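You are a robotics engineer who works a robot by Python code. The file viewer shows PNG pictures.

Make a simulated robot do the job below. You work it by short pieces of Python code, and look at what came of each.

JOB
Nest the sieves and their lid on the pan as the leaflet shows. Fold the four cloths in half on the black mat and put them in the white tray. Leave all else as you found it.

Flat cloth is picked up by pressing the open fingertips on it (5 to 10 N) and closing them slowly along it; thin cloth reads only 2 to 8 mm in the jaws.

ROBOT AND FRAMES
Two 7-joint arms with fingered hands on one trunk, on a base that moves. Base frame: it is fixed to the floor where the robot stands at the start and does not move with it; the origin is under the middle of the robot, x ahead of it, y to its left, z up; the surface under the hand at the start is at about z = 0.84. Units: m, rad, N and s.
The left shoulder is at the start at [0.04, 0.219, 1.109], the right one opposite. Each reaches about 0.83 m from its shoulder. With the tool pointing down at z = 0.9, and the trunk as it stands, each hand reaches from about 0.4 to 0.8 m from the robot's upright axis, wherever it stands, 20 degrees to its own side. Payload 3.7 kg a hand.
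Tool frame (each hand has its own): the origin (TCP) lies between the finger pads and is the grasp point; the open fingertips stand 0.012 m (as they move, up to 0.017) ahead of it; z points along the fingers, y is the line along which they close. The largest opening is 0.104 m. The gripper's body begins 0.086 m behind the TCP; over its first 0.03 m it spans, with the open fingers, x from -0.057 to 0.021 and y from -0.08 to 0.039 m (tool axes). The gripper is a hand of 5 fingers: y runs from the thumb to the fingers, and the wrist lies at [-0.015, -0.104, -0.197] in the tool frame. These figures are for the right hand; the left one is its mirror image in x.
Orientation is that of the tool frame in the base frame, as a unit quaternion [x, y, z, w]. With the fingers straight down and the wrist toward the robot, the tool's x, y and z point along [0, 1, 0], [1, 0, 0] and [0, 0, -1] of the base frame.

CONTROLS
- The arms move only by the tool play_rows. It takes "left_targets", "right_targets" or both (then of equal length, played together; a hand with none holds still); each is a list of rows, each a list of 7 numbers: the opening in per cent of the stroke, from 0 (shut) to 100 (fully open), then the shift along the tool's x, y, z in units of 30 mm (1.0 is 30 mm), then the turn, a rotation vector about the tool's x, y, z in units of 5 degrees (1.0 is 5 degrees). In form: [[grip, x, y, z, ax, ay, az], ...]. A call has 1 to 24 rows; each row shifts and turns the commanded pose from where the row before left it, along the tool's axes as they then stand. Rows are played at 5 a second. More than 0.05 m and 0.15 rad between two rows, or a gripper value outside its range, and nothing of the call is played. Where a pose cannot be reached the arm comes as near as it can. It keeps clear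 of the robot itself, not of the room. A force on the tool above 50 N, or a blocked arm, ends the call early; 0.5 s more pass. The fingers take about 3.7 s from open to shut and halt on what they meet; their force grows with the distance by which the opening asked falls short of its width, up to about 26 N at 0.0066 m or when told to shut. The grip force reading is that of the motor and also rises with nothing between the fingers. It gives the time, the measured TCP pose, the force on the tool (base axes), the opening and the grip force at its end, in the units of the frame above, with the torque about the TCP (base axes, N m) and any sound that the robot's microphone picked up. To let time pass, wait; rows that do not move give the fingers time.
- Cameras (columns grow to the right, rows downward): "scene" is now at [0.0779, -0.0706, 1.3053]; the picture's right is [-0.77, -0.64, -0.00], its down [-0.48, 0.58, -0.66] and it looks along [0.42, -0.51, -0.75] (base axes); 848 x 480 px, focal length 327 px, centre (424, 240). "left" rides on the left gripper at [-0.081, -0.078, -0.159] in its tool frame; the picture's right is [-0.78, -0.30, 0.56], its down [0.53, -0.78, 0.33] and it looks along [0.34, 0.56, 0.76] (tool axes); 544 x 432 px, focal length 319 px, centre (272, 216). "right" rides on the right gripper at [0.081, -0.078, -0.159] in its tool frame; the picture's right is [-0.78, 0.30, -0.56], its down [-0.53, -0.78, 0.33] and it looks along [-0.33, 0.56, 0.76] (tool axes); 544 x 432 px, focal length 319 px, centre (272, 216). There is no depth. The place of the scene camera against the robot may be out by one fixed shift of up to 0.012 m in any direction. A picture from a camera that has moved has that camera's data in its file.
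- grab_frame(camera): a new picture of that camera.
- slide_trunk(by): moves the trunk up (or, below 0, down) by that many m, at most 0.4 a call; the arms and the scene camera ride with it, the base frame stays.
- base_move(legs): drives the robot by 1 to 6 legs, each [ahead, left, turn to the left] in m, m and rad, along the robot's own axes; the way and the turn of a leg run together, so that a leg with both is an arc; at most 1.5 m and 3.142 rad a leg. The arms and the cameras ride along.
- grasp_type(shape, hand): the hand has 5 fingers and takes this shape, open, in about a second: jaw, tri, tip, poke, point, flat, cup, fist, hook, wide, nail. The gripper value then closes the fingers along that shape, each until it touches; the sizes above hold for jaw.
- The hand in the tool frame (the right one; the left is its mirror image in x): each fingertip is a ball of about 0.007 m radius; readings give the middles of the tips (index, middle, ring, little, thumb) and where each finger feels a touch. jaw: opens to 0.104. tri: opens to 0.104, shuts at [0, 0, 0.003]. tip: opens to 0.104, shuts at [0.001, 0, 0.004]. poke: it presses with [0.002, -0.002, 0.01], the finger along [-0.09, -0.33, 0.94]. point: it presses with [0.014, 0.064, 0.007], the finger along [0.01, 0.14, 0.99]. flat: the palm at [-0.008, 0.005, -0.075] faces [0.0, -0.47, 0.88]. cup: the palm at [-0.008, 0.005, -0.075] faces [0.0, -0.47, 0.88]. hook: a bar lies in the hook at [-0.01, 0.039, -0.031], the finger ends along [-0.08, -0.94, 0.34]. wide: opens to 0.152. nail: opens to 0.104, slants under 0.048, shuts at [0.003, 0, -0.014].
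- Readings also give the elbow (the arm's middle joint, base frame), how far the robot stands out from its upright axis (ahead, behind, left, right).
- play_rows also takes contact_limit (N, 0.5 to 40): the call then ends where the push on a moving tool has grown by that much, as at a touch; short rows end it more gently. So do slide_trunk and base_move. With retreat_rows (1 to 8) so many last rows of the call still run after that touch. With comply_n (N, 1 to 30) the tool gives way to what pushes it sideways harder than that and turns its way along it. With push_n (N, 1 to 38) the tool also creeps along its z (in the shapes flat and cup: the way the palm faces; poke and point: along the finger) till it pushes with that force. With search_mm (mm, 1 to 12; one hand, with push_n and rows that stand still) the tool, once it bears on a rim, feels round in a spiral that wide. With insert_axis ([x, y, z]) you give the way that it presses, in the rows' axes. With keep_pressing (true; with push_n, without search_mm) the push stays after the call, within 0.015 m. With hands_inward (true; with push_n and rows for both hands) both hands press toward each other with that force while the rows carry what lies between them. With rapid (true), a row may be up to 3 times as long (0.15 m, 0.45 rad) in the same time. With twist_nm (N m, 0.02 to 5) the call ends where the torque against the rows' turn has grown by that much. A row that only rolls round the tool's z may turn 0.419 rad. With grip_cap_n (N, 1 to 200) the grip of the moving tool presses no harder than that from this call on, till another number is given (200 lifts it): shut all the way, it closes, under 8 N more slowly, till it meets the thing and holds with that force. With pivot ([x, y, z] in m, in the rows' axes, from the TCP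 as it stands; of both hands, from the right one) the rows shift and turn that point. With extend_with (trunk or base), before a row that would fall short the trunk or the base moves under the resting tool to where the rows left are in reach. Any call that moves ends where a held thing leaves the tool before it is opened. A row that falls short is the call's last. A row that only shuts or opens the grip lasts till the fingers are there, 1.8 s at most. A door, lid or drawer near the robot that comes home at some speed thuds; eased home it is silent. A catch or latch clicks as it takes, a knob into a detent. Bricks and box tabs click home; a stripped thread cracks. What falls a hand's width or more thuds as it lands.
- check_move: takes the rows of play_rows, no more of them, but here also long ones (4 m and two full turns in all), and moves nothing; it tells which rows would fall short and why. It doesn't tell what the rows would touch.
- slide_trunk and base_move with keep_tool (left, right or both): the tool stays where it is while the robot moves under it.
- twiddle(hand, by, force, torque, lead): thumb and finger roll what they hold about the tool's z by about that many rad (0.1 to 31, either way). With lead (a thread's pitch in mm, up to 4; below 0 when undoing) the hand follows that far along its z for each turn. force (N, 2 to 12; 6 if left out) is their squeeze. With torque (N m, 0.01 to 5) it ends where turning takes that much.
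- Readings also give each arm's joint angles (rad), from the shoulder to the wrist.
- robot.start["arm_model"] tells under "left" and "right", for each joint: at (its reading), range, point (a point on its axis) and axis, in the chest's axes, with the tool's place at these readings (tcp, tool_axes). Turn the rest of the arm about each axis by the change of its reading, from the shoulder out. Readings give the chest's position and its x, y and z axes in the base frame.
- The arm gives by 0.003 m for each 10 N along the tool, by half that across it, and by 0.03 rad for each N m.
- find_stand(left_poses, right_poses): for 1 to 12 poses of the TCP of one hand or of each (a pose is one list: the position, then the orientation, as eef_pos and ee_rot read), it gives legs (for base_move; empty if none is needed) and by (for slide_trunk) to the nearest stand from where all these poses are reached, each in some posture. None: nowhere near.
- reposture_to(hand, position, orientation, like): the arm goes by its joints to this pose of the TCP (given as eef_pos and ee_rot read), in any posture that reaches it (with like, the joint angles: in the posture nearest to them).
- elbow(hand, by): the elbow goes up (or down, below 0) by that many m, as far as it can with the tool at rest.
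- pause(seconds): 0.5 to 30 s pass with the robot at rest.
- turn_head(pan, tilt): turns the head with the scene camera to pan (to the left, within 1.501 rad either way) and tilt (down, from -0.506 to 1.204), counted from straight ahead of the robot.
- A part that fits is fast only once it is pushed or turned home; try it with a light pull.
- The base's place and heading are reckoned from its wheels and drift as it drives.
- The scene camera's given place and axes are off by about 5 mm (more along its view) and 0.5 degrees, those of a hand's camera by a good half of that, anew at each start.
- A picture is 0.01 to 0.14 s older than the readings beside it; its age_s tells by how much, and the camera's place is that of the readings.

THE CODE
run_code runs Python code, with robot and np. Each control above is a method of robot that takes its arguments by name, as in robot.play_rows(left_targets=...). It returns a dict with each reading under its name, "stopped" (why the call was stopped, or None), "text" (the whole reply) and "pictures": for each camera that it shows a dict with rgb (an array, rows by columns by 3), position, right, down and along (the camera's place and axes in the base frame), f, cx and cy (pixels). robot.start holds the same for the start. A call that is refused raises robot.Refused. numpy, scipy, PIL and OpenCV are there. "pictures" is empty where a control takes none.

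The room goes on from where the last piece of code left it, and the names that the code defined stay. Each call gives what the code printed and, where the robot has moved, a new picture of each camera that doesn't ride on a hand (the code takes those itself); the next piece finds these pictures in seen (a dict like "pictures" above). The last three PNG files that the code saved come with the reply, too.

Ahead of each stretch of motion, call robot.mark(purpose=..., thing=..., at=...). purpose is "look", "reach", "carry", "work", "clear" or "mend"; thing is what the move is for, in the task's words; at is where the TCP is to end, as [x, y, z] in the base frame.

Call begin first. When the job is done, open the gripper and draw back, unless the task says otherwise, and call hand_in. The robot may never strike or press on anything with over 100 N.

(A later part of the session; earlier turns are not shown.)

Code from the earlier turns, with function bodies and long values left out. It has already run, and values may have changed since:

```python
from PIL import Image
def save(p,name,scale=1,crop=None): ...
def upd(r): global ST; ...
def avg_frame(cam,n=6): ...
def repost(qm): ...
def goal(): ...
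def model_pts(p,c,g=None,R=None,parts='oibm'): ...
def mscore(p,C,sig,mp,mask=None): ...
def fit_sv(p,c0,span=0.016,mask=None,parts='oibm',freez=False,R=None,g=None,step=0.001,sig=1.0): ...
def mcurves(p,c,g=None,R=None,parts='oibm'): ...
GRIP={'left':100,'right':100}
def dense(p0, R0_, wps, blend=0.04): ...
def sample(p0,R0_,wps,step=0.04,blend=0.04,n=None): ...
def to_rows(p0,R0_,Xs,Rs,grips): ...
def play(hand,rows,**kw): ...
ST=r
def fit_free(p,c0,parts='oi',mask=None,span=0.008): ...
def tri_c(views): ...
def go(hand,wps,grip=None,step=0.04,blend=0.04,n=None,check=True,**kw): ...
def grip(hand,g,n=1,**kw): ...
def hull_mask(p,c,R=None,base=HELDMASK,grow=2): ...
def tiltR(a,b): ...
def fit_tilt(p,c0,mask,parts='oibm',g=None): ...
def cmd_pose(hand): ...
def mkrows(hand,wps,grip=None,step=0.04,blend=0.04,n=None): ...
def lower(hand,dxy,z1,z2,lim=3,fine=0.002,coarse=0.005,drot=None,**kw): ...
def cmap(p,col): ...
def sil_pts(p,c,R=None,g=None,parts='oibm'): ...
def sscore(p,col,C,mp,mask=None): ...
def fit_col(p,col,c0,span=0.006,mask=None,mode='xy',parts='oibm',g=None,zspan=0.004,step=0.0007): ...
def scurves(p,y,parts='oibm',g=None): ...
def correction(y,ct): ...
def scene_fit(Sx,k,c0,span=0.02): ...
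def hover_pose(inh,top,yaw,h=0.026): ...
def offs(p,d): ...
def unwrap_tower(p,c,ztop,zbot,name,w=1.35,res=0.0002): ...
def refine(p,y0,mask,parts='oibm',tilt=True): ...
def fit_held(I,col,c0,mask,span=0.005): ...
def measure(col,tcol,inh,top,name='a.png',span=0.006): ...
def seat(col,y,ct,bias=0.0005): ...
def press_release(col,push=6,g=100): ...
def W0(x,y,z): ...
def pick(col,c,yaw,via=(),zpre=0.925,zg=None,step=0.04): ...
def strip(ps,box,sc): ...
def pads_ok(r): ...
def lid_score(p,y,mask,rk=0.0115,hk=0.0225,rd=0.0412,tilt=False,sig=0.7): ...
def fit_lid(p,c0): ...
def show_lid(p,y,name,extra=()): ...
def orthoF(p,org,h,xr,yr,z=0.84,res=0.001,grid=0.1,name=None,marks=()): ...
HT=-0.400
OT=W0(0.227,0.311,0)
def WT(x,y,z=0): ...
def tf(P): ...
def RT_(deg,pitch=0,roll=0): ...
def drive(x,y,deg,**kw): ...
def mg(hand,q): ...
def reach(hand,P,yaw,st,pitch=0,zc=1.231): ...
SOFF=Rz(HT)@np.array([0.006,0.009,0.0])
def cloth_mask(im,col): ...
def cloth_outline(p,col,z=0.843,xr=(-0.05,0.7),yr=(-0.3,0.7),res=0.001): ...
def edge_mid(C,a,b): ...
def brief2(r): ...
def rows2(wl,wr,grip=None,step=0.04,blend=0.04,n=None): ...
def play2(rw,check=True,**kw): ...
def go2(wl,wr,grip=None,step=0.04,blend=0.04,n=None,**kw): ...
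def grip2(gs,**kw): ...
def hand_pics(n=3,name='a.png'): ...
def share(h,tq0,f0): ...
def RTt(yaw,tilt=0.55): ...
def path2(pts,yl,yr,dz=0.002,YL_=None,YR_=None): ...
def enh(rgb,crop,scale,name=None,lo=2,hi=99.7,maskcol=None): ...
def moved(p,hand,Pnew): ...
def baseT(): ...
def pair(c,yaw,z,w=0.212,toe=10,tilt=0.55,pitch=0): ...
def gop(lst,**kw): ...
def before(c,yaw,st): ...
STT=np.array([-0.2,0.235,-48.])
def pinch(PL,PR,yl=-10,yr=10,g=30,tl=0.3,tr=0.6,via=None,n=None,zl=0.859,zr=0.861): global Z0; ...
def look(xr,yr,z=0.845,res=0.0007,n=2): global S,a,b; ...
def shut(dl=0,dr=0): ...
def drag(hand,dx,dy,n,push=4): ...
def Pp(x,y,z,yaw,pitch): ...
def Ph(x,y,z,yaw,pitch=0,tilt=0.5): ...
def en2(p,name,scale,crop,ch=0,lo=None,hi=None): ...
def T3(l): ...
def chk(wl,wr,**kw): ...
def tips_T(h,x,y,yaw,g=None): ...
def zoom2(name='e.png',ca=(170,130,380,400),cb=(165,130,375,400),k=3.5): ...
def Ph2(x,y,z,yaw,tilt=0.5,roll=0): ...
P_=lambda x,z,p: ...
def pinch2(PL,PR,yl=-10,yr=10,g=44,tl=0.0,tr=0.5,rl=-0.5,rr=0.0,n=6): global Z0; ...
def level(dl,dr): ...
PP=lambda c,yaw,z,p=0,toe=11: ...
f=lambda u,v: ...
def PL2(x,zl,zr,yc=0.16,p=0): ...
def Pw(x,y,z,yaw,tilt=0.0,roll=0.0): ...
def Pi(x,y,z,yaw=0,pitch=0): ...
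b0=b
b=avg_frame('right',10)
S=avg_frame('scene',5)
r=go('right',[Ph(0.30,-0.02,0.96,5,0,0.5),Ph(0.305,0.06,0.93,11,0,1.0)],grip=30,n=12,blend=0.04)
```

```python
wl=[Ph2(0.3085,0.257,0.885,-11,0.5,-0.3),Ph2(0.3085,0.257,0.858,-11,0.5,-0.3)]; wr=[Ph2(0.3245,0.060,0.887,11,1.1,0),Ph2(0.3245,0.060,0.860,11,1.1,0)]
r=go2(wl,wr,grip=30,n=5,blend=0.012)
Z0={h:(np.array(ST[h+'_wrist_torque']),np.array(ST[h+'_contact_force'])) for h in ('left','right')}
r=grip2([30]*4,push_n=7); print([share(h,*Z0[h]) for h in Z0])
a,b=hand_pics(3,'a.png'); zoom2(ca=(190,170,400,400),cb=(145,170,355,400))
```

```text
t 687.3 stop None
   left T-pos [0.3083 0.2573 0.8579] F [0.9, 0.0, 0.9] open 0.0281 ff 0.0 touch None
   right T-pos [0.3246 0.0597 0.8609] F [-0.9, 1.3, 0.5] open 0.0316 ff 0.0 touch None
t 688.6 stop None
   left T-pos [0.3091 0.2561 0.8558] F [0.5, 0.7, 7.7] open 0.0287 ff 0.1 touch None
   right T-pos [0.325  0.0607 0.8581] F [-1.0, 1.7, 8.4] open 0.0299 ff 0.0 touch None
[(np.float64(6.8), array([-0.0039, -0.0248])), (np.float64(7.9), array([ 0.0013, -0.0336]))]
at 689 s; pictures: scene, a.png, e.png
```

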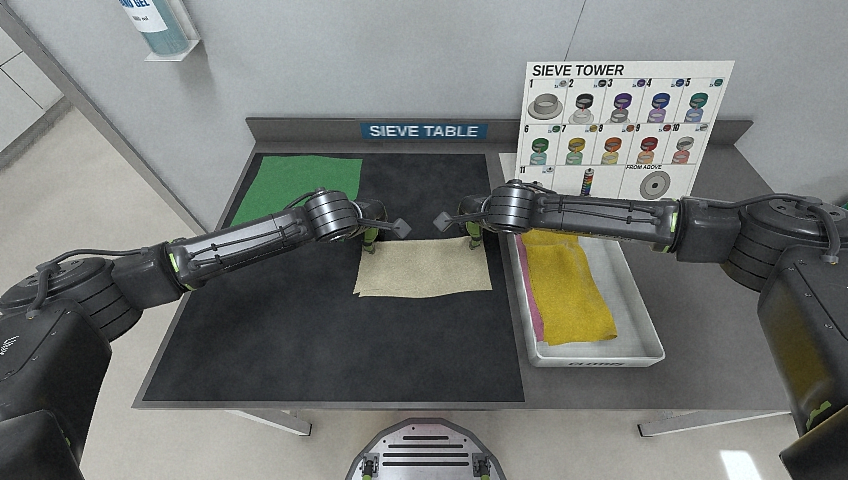

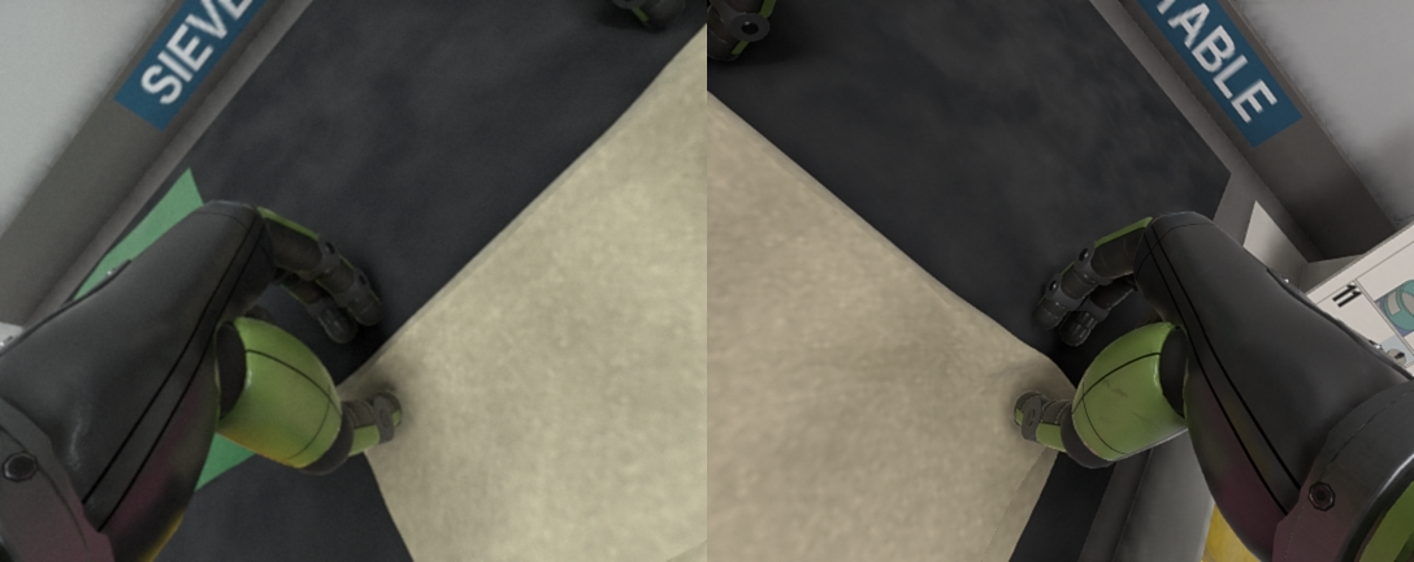

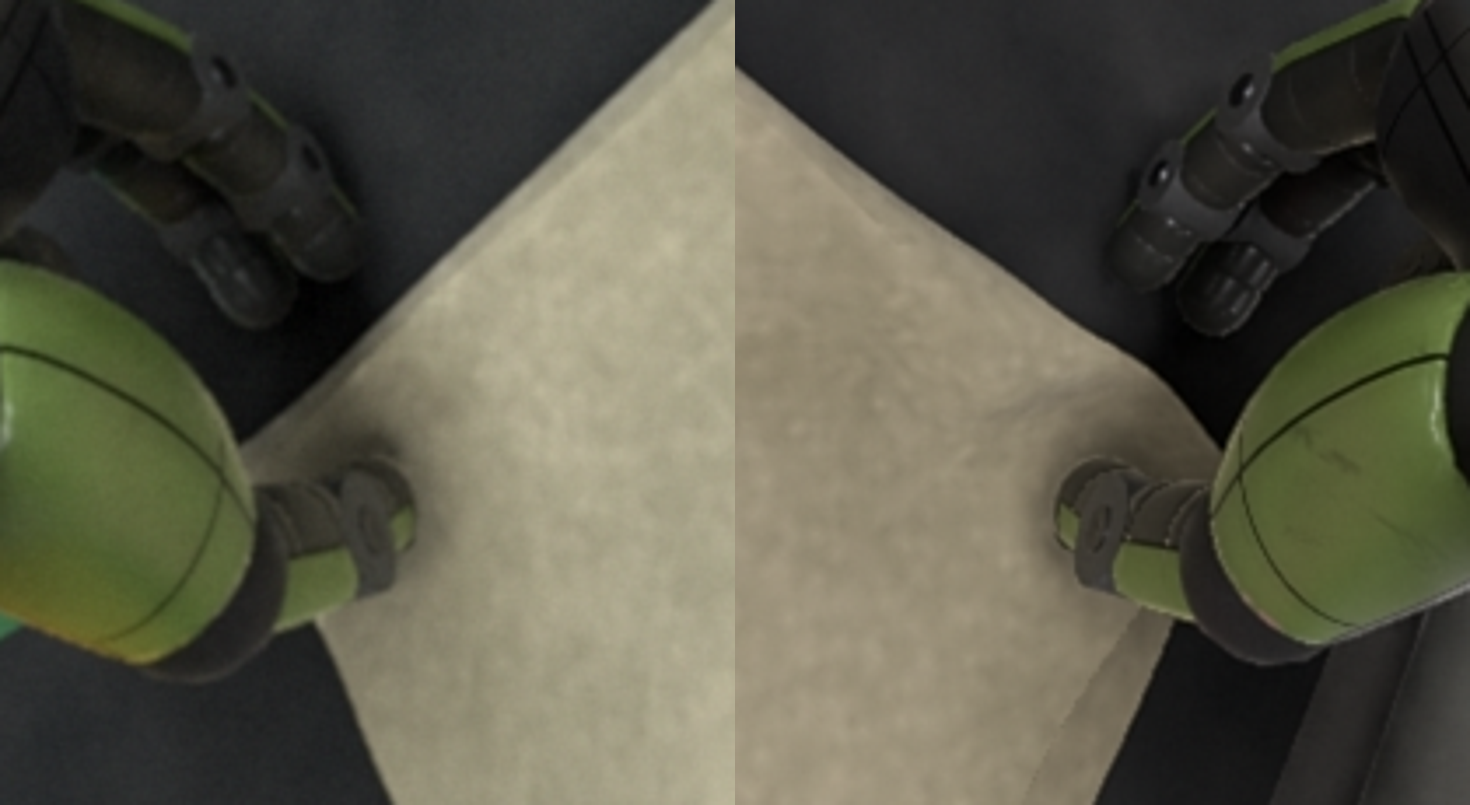

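```python
r=shut(0.6,0.8)
a,b=hand_pics(3,'a.png'); zoom2(ca=(190,170,400,400),cb=(145,170,355,400))
```

```text
t 691.3 stop None
   left T-pos [0.3087 0.2558 0.8558] F [0.6, -0.1, 7.2] open 0.0 ff 26.1 touch None
   right T-pos [0.3253 0.061  0.8583] F [-0.7, 2.1, 9.1] open 0.0 ff 26.3 touch [None, [-0.012, 0.0029, 0.0137], None, None, None]
[array([ 0.0015,  0.0003, -0.0122]), array([ 0.0028,  0.0047, -0.0074])]
at 691 s; pictures: scene, a.png, e.png
```

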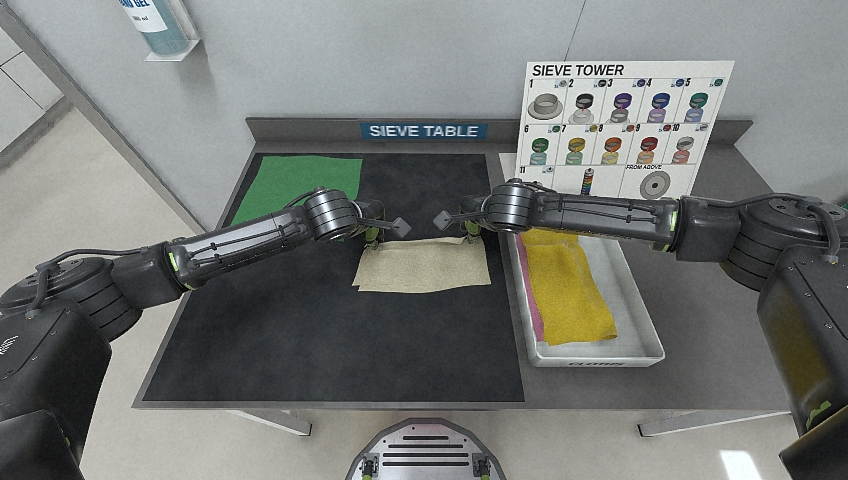

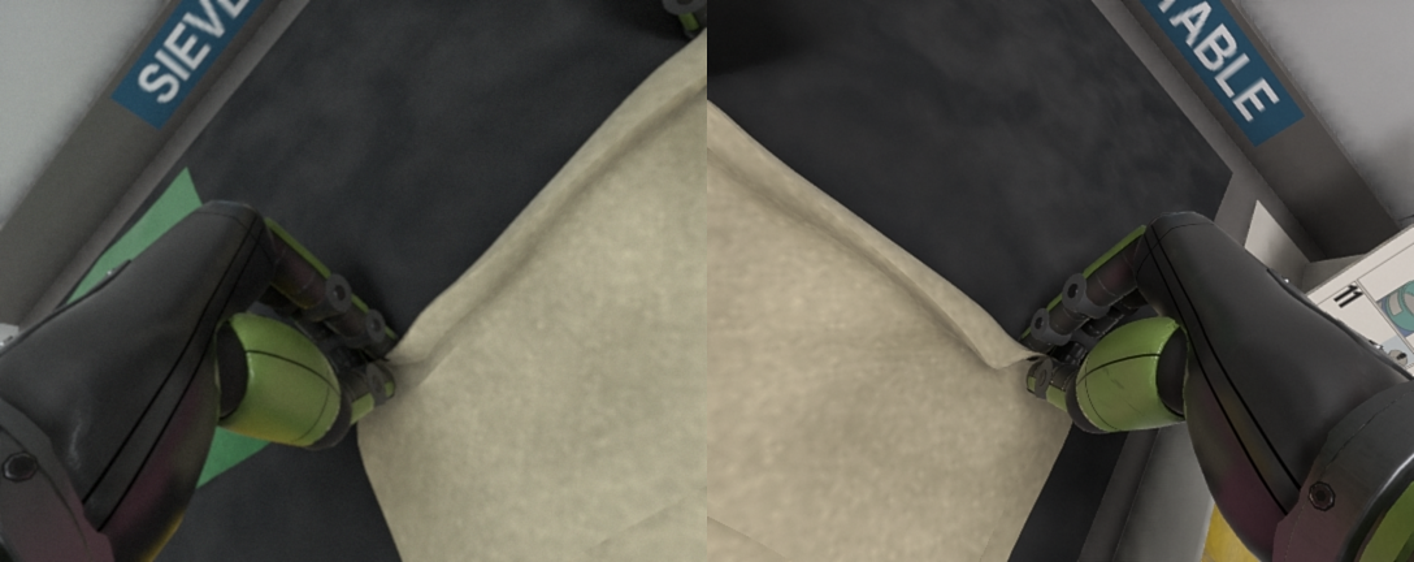

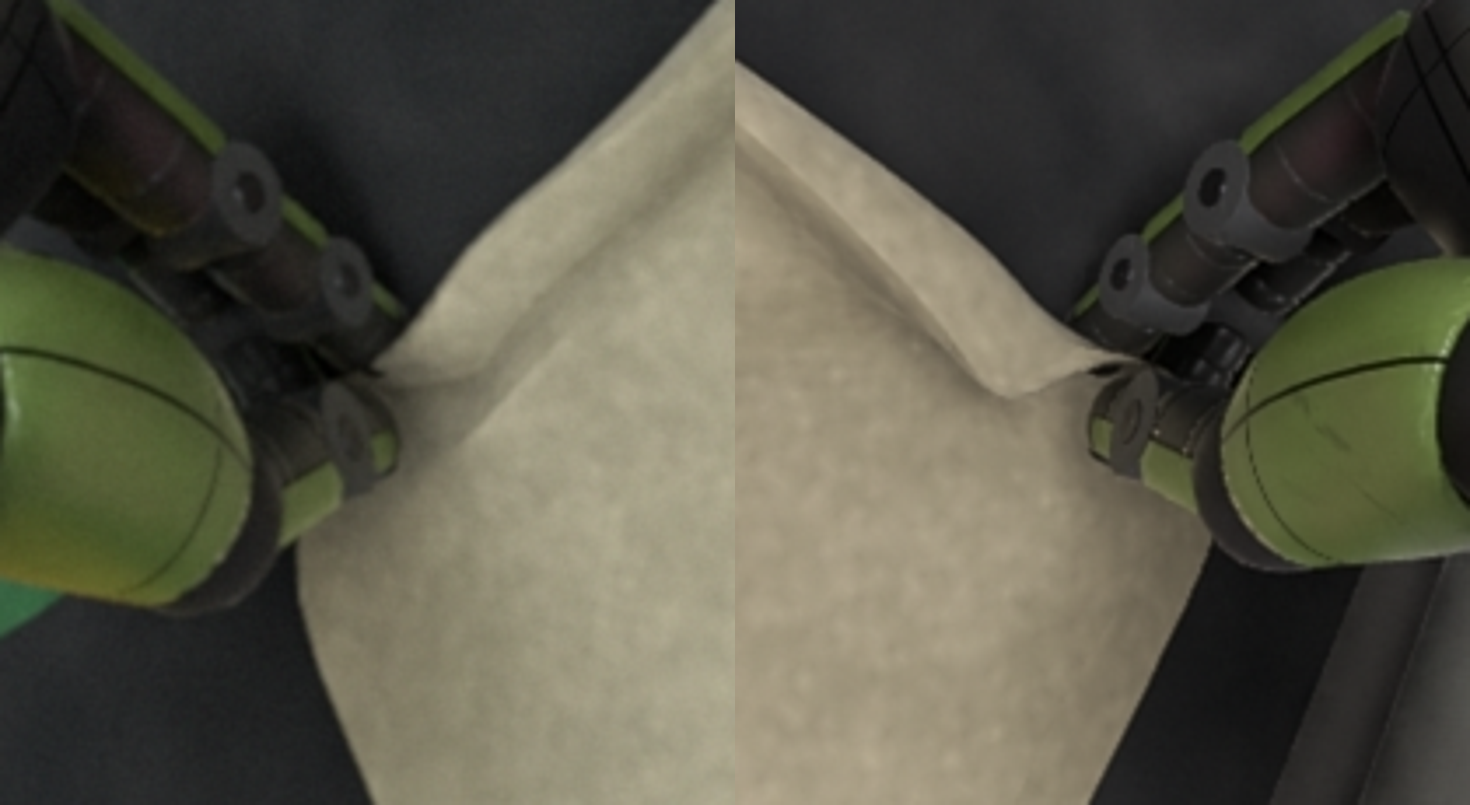

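```python
W=0.196
c,yaw=before((0.222,0.018),-90,STT); print(c,yaw)
robot.mark(purpose='carry',thing='beige cloth',at=list(map(float,WT(0.222-W/2,-0.17,0.88))))
r=gop([PP((0.30,0.165),3,0.93),PP((0.275,0.20),-8,1.0),PP(c,yaw,1.025)],n=13,blend=0.04)
ft=[np.round(np.array(r[h+'_fingertips'])[[0,1,4],1],4) for h in ('left','right')]; print(ft)
if min(r['left_finger_force'],r['right_finger_force'])>20 and max(f[2] for f in ft)<-0.003:
    r=drive(*STT); brief2(r)
a,b=hand_pics(3,'a.png'); S=avg_frame('scene',3)
Image.fromarray(np.hstack([orthoF(p,OT,HT,(0.0,0.45),(-0.28,0.08),z=0.893,res=0.0007,grid=0.05) for p in (a,offs(S,SOFF),b)])).save('o.png')
```

```text
[0.23966692 0.31962301] -41.82811266146075
t 694.6 stop None
   left T-pos [0.3052 0.3932 1.0251] F [0.6, -0.3, 0.5] open 0.0 ff 25.8 touch None
   right T-pos [0.1746 0.2477 1.0279] F [-0.6, 1.5, 0.4] open 0.0 ff 26.1 touch None
[array([ 0.0014, -0.0007, -0.0102]), array([ 0.0045,  0.0047, -0.007 ])]
leg [-0.032  0.082 -0.841]
t 697.6 None at [-0.202  0.228  0.   ] -47.4
t 697.6 stop None
   left T-pos [0.3258 0.0198 1.0251] F [0.1, -0.6, 0.6] open 0.0 ff 25.7 touch None
   right T-pos [0.1297 0.018  1.0276] F [0.8, 1.5, 0.4] open 0.0 ff 26.7 touch None
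at 699 s; pictures: scene, a.png, o.png
```

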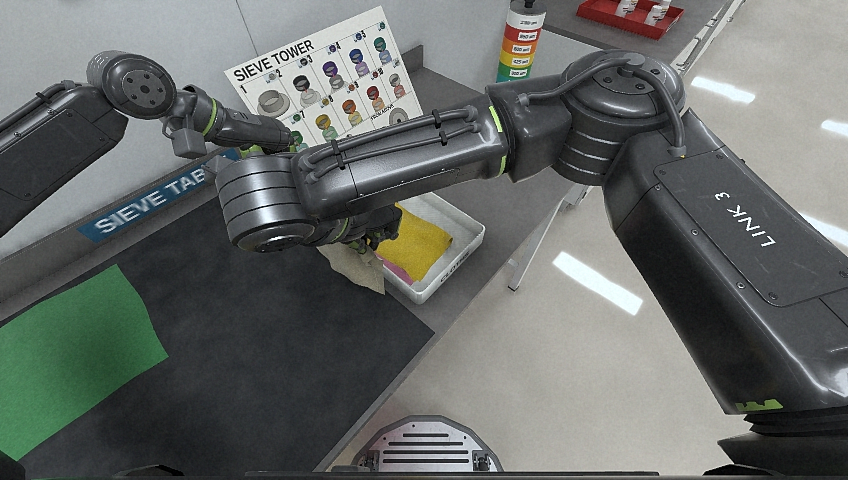

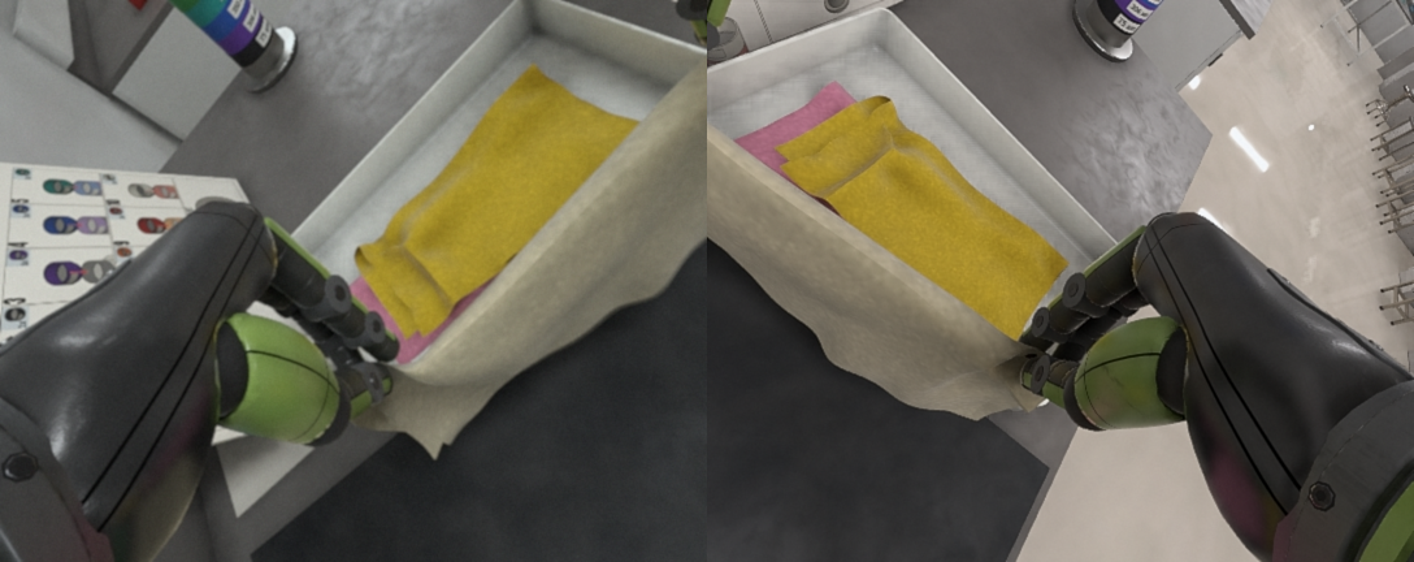

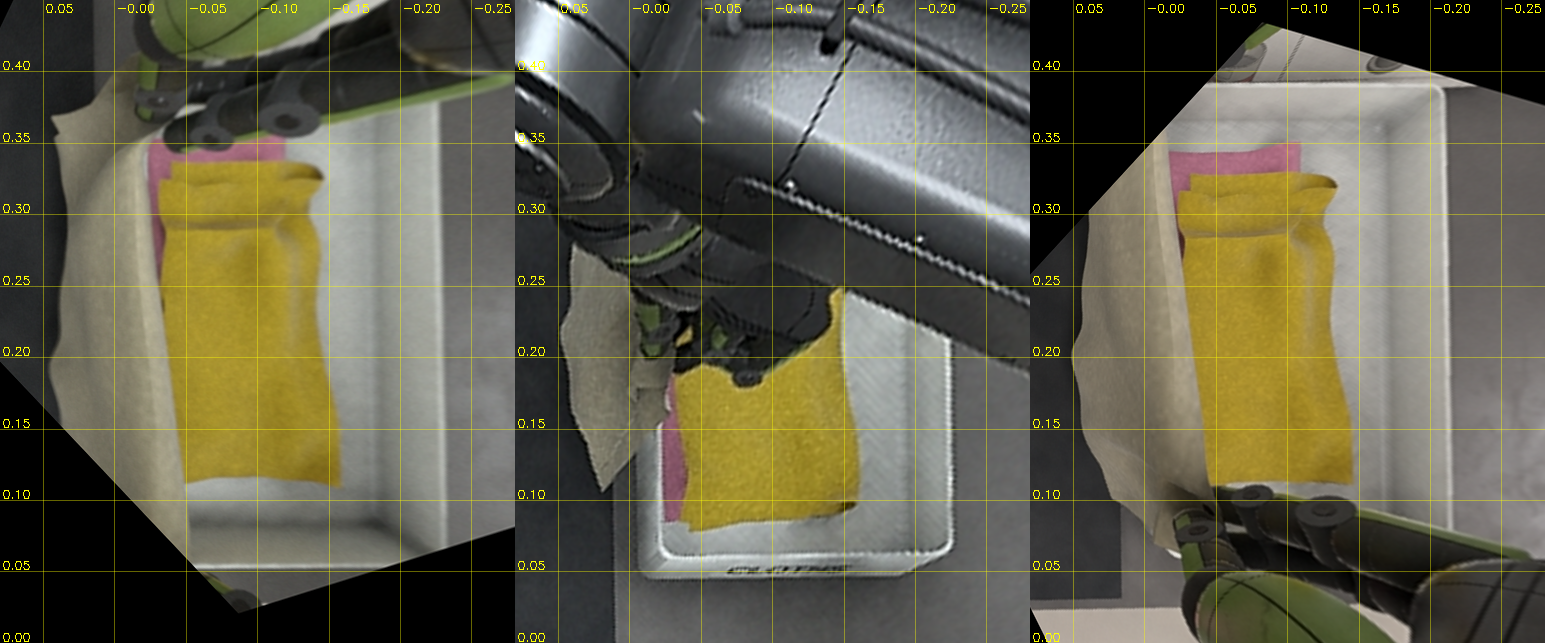

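```python
xc=0.222
r=gop([PP((xc,0.012),-90,0.978),PP((xc,-0.05),-90,0.946),PP((xc,-0.12),-90,0.912),PP((xc,-0.168),-90,0.877)],n=16,blend=0.025)
look((0.03,0.42),(-0.26,0.02),z=0.857,res=0.0007,n=4); S=avg_frame('scene',8); save(S,'s.png',8,(305,170,465,300))
```

```text
t 702.9 stop None
   left T-pos [ 0.3201 -0.168   0.8768] F [0.2, -0.4, 0.9] open 0.0 ff 25.9 touch None
   right T-pos [ 0.1253 -0.1681  0.8791] F [0.8, 1.3, 0.7] open 0.0 ff 25.9 touch None
at 703 s; pictures: scene, a.png, o.png, s.png
```

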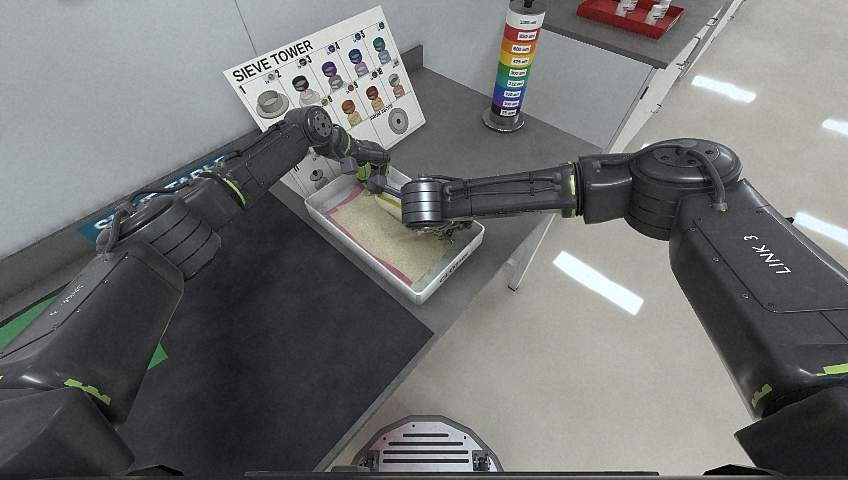

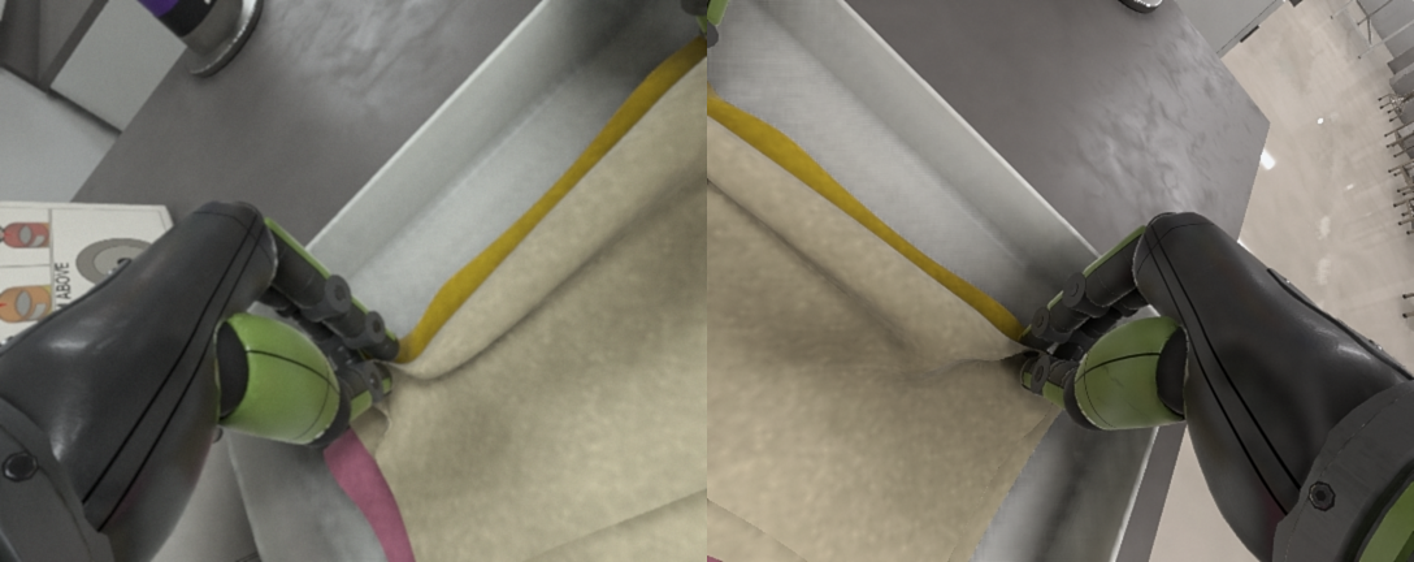

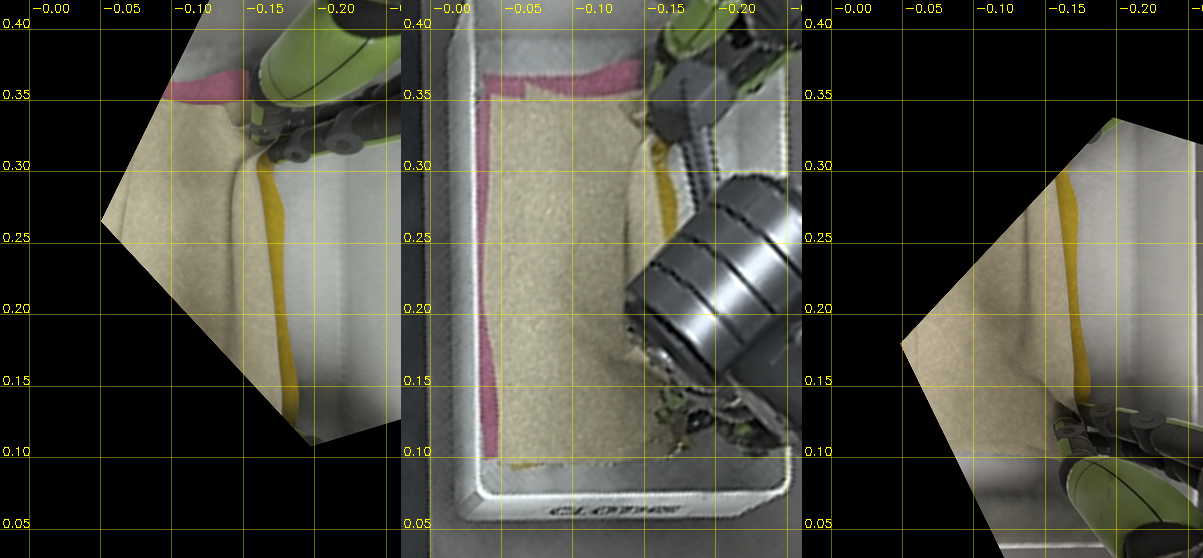

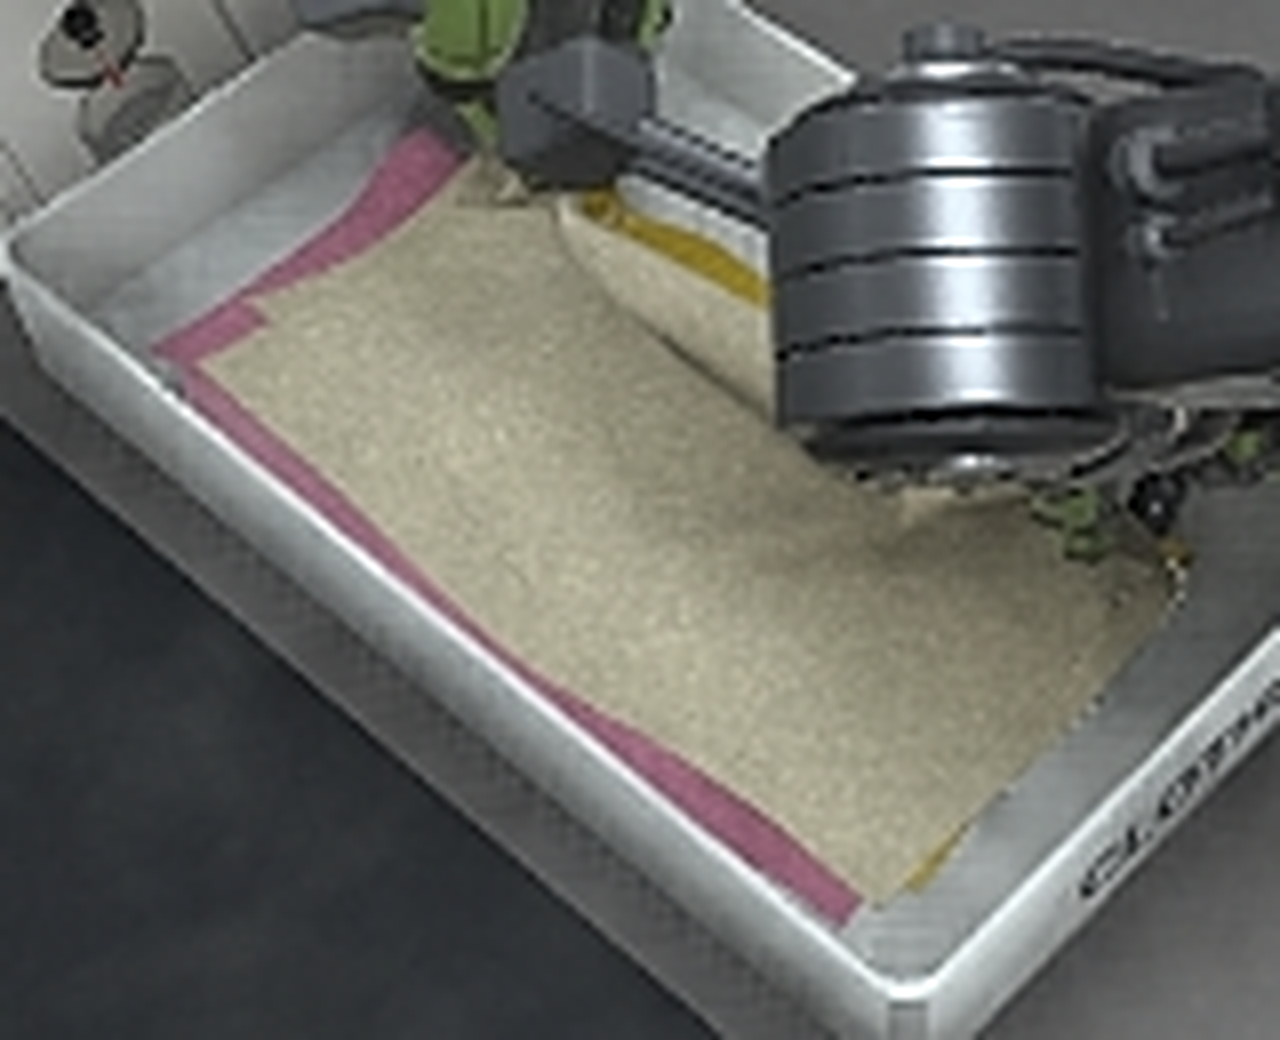

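```python
for st in [(-0.235,0.41,0),(-0.2,0.36,8),(-0.19,0.34,10),(-0.18,0.33,10),(-0.2,0.37,5),(-0.17,0.31,14)]:
    d=np.hypot(st[0]-0.025,st[1]-0.59)
    m=[reach('left',(0.463,0.562,0.855),-13,st)[0],reach('right',(0.451,0.345,0.857),7,st)[0],reach('left',(0.46,0.55,1.0),-13,st)[0],reach('left',(0.2,0.5,0.86),-11,st)[0],reach('right',(0.2,0.3,0.86),11,st)[0]]
    print(st,round(d,3),np.round(m,2))
```

```text
(-0.235, 0.41, 0) 0.316 [0.63 0.51 0.76 0.49 0.46]
(-0.2, 0.36, 8) 0.322 [0.62 0.73 0.72 0.43 0.31]
(-0.19, 0.34, 10) 0.33 [0.63 0.75 0.73 0.42 0.29]
(-0.18, 0.33, 10) 0.331 [0.69 0.75 0.78 0.38 0.28]
(-0.2, 0.37, 5) 0.315 [0.71 0.67 0.8  0.4  0.33]
(-0.17, 0.31, 14) 0.341 [0.62 0.81 0.72 0.4  0.25]
at 703 s; pictures: none, as the robot has not moved
```

```python
robot.mark(purpose='clear',thing='beige cloth',at=list(map(float,WT(0.05,-0.18,1.0))))
STG=(-0.21,0.37,6)
c,yaw=before((0.27,0.44),-2,STG); print(c,yaw)
r=grip2([28])
r=gop([PP((xc,-0.172),-90,0.935),pair((0.19,-0.15),-80,0.99,w=0.2,toe=12),pair(c,yaw,1.0,w=0.21,toe=10)],grip=lambda f:28+16*min(1,max(0,(f-0.2)/0.5)),n=12,blend=0.03)
look((0.03,0.42),(-0.26,0.02),z=0.857,res=0.0007,n=4); save(S,'s.png',7,(295,160,495,310))
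```

```text
[ 0.14088995 -0.11510542] -55.383609657319084
t 704.3 stop None
   left T-pos [ 0.3203 -0.1679  0.8766] F [0.6, -0.8, 0.9] open 0.0278 ff 0.1 touch None
   right T-pos [ 0.1252 -0.1681  0.8791] F [0.6, 1.7, 0.7] open 0.0287 ff 0.0 touch None
t 707.2 stop None
   left T-pos [ 0.2272 -0.0556  1.0001] F [0.7, -0.7, 1.0] open 0.0429 ff 0.1 touch None
   right T-pos [ 0.0544 -0.175   1.0017] F [0.6, 1.6, 0.6] open 0.0441 ff 0.1 touch None
at 707 s; pictures: scene, a.png, o.png, s.png
```

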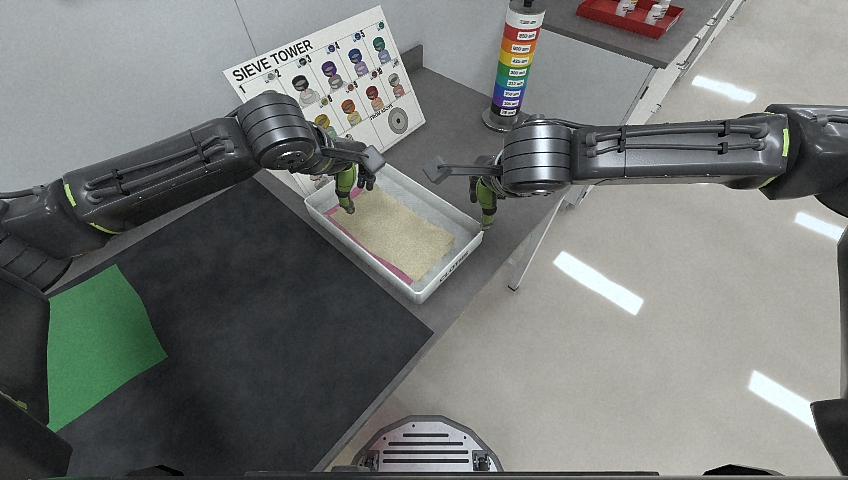

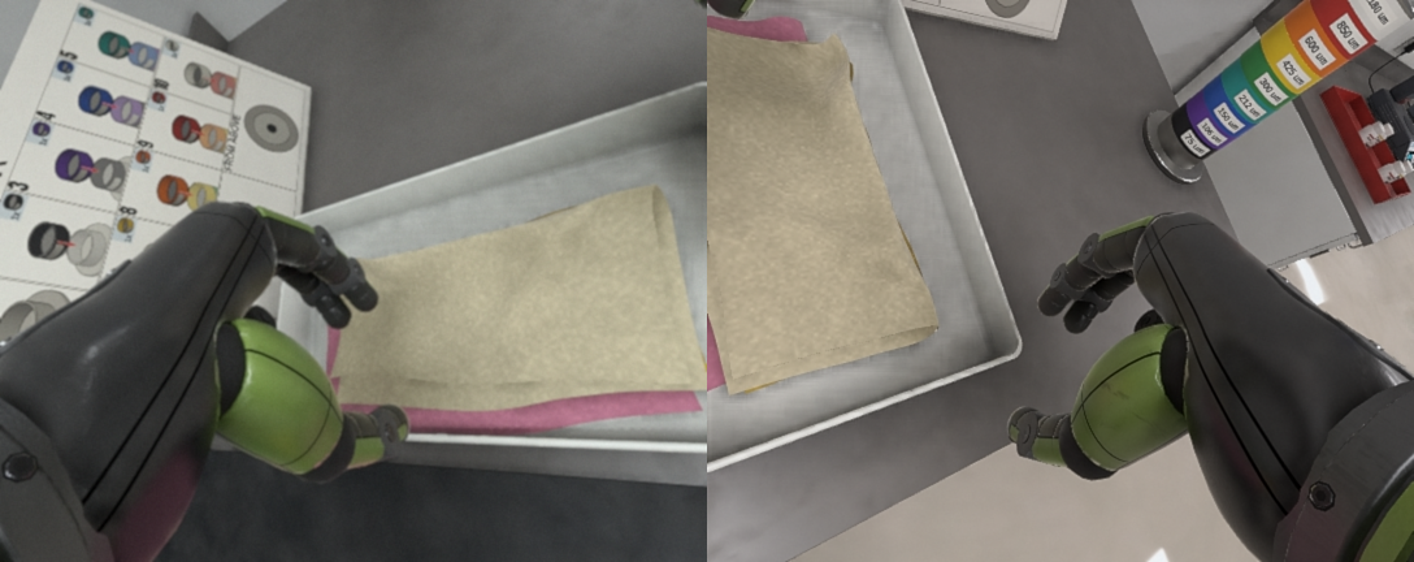

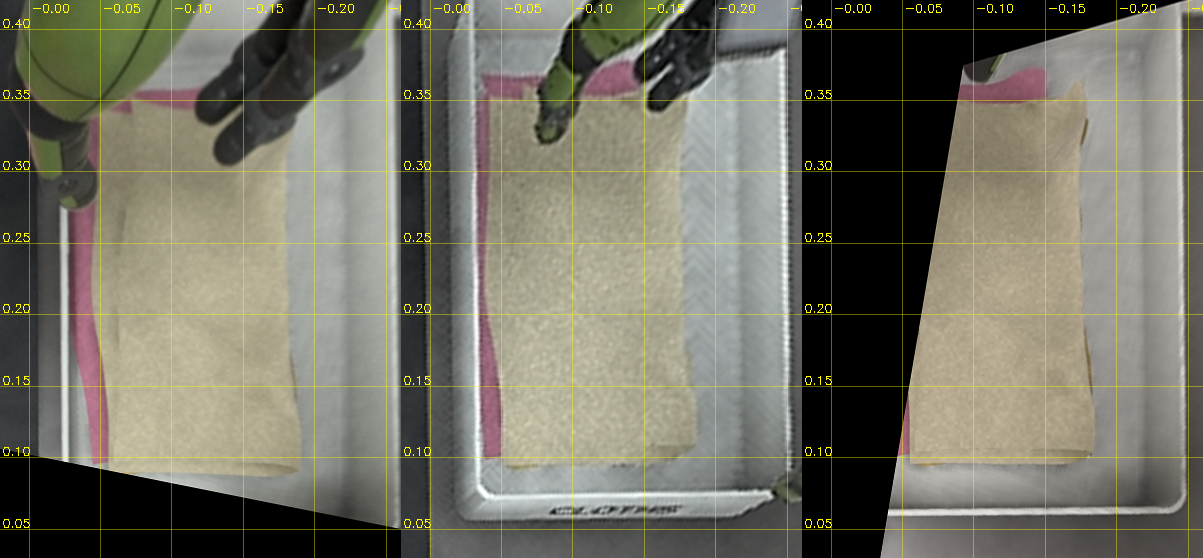

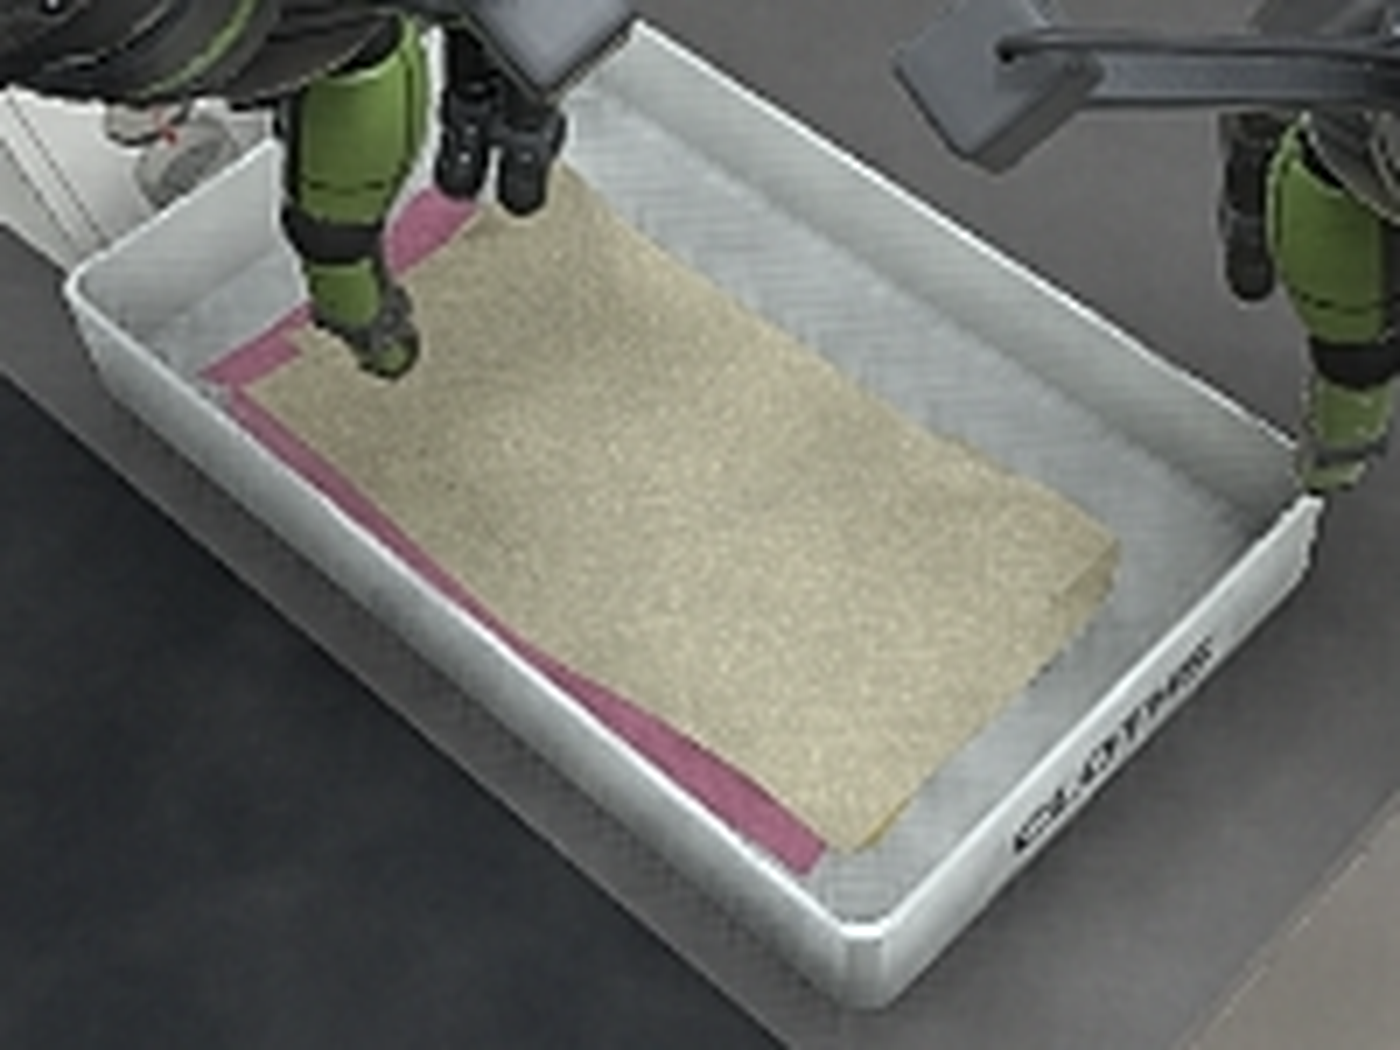

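```python
robot.mark(purpose='reach',thing='green cloth',at=list(map(float,WT(0.451,0.345,0.859))))
r=drive(*STG); brief2(r)
look((0.28,0.64),(0.28,0.64),z=0.846,res=0.0006,n=3); save(S,'s.png',2)
```

```text
leg [-0.06   0.134  0.932]
t 710.1 None at [-0.207  0.369  0.   ] 6.2
t 710.1 stop None
   left T-pos [0.2772 0.5393 1.0005] F [0.9, 0.2, 0.9] open 0.0429 ff 0.0 touch None
   right T-pos [0.2701 0.3302 1.0014] F [-0.9, 1.4, 0.4] open 0.0441 ff 0.1 touch None
at 710 s; pictures: scene, a.png, o.png, s.png
```

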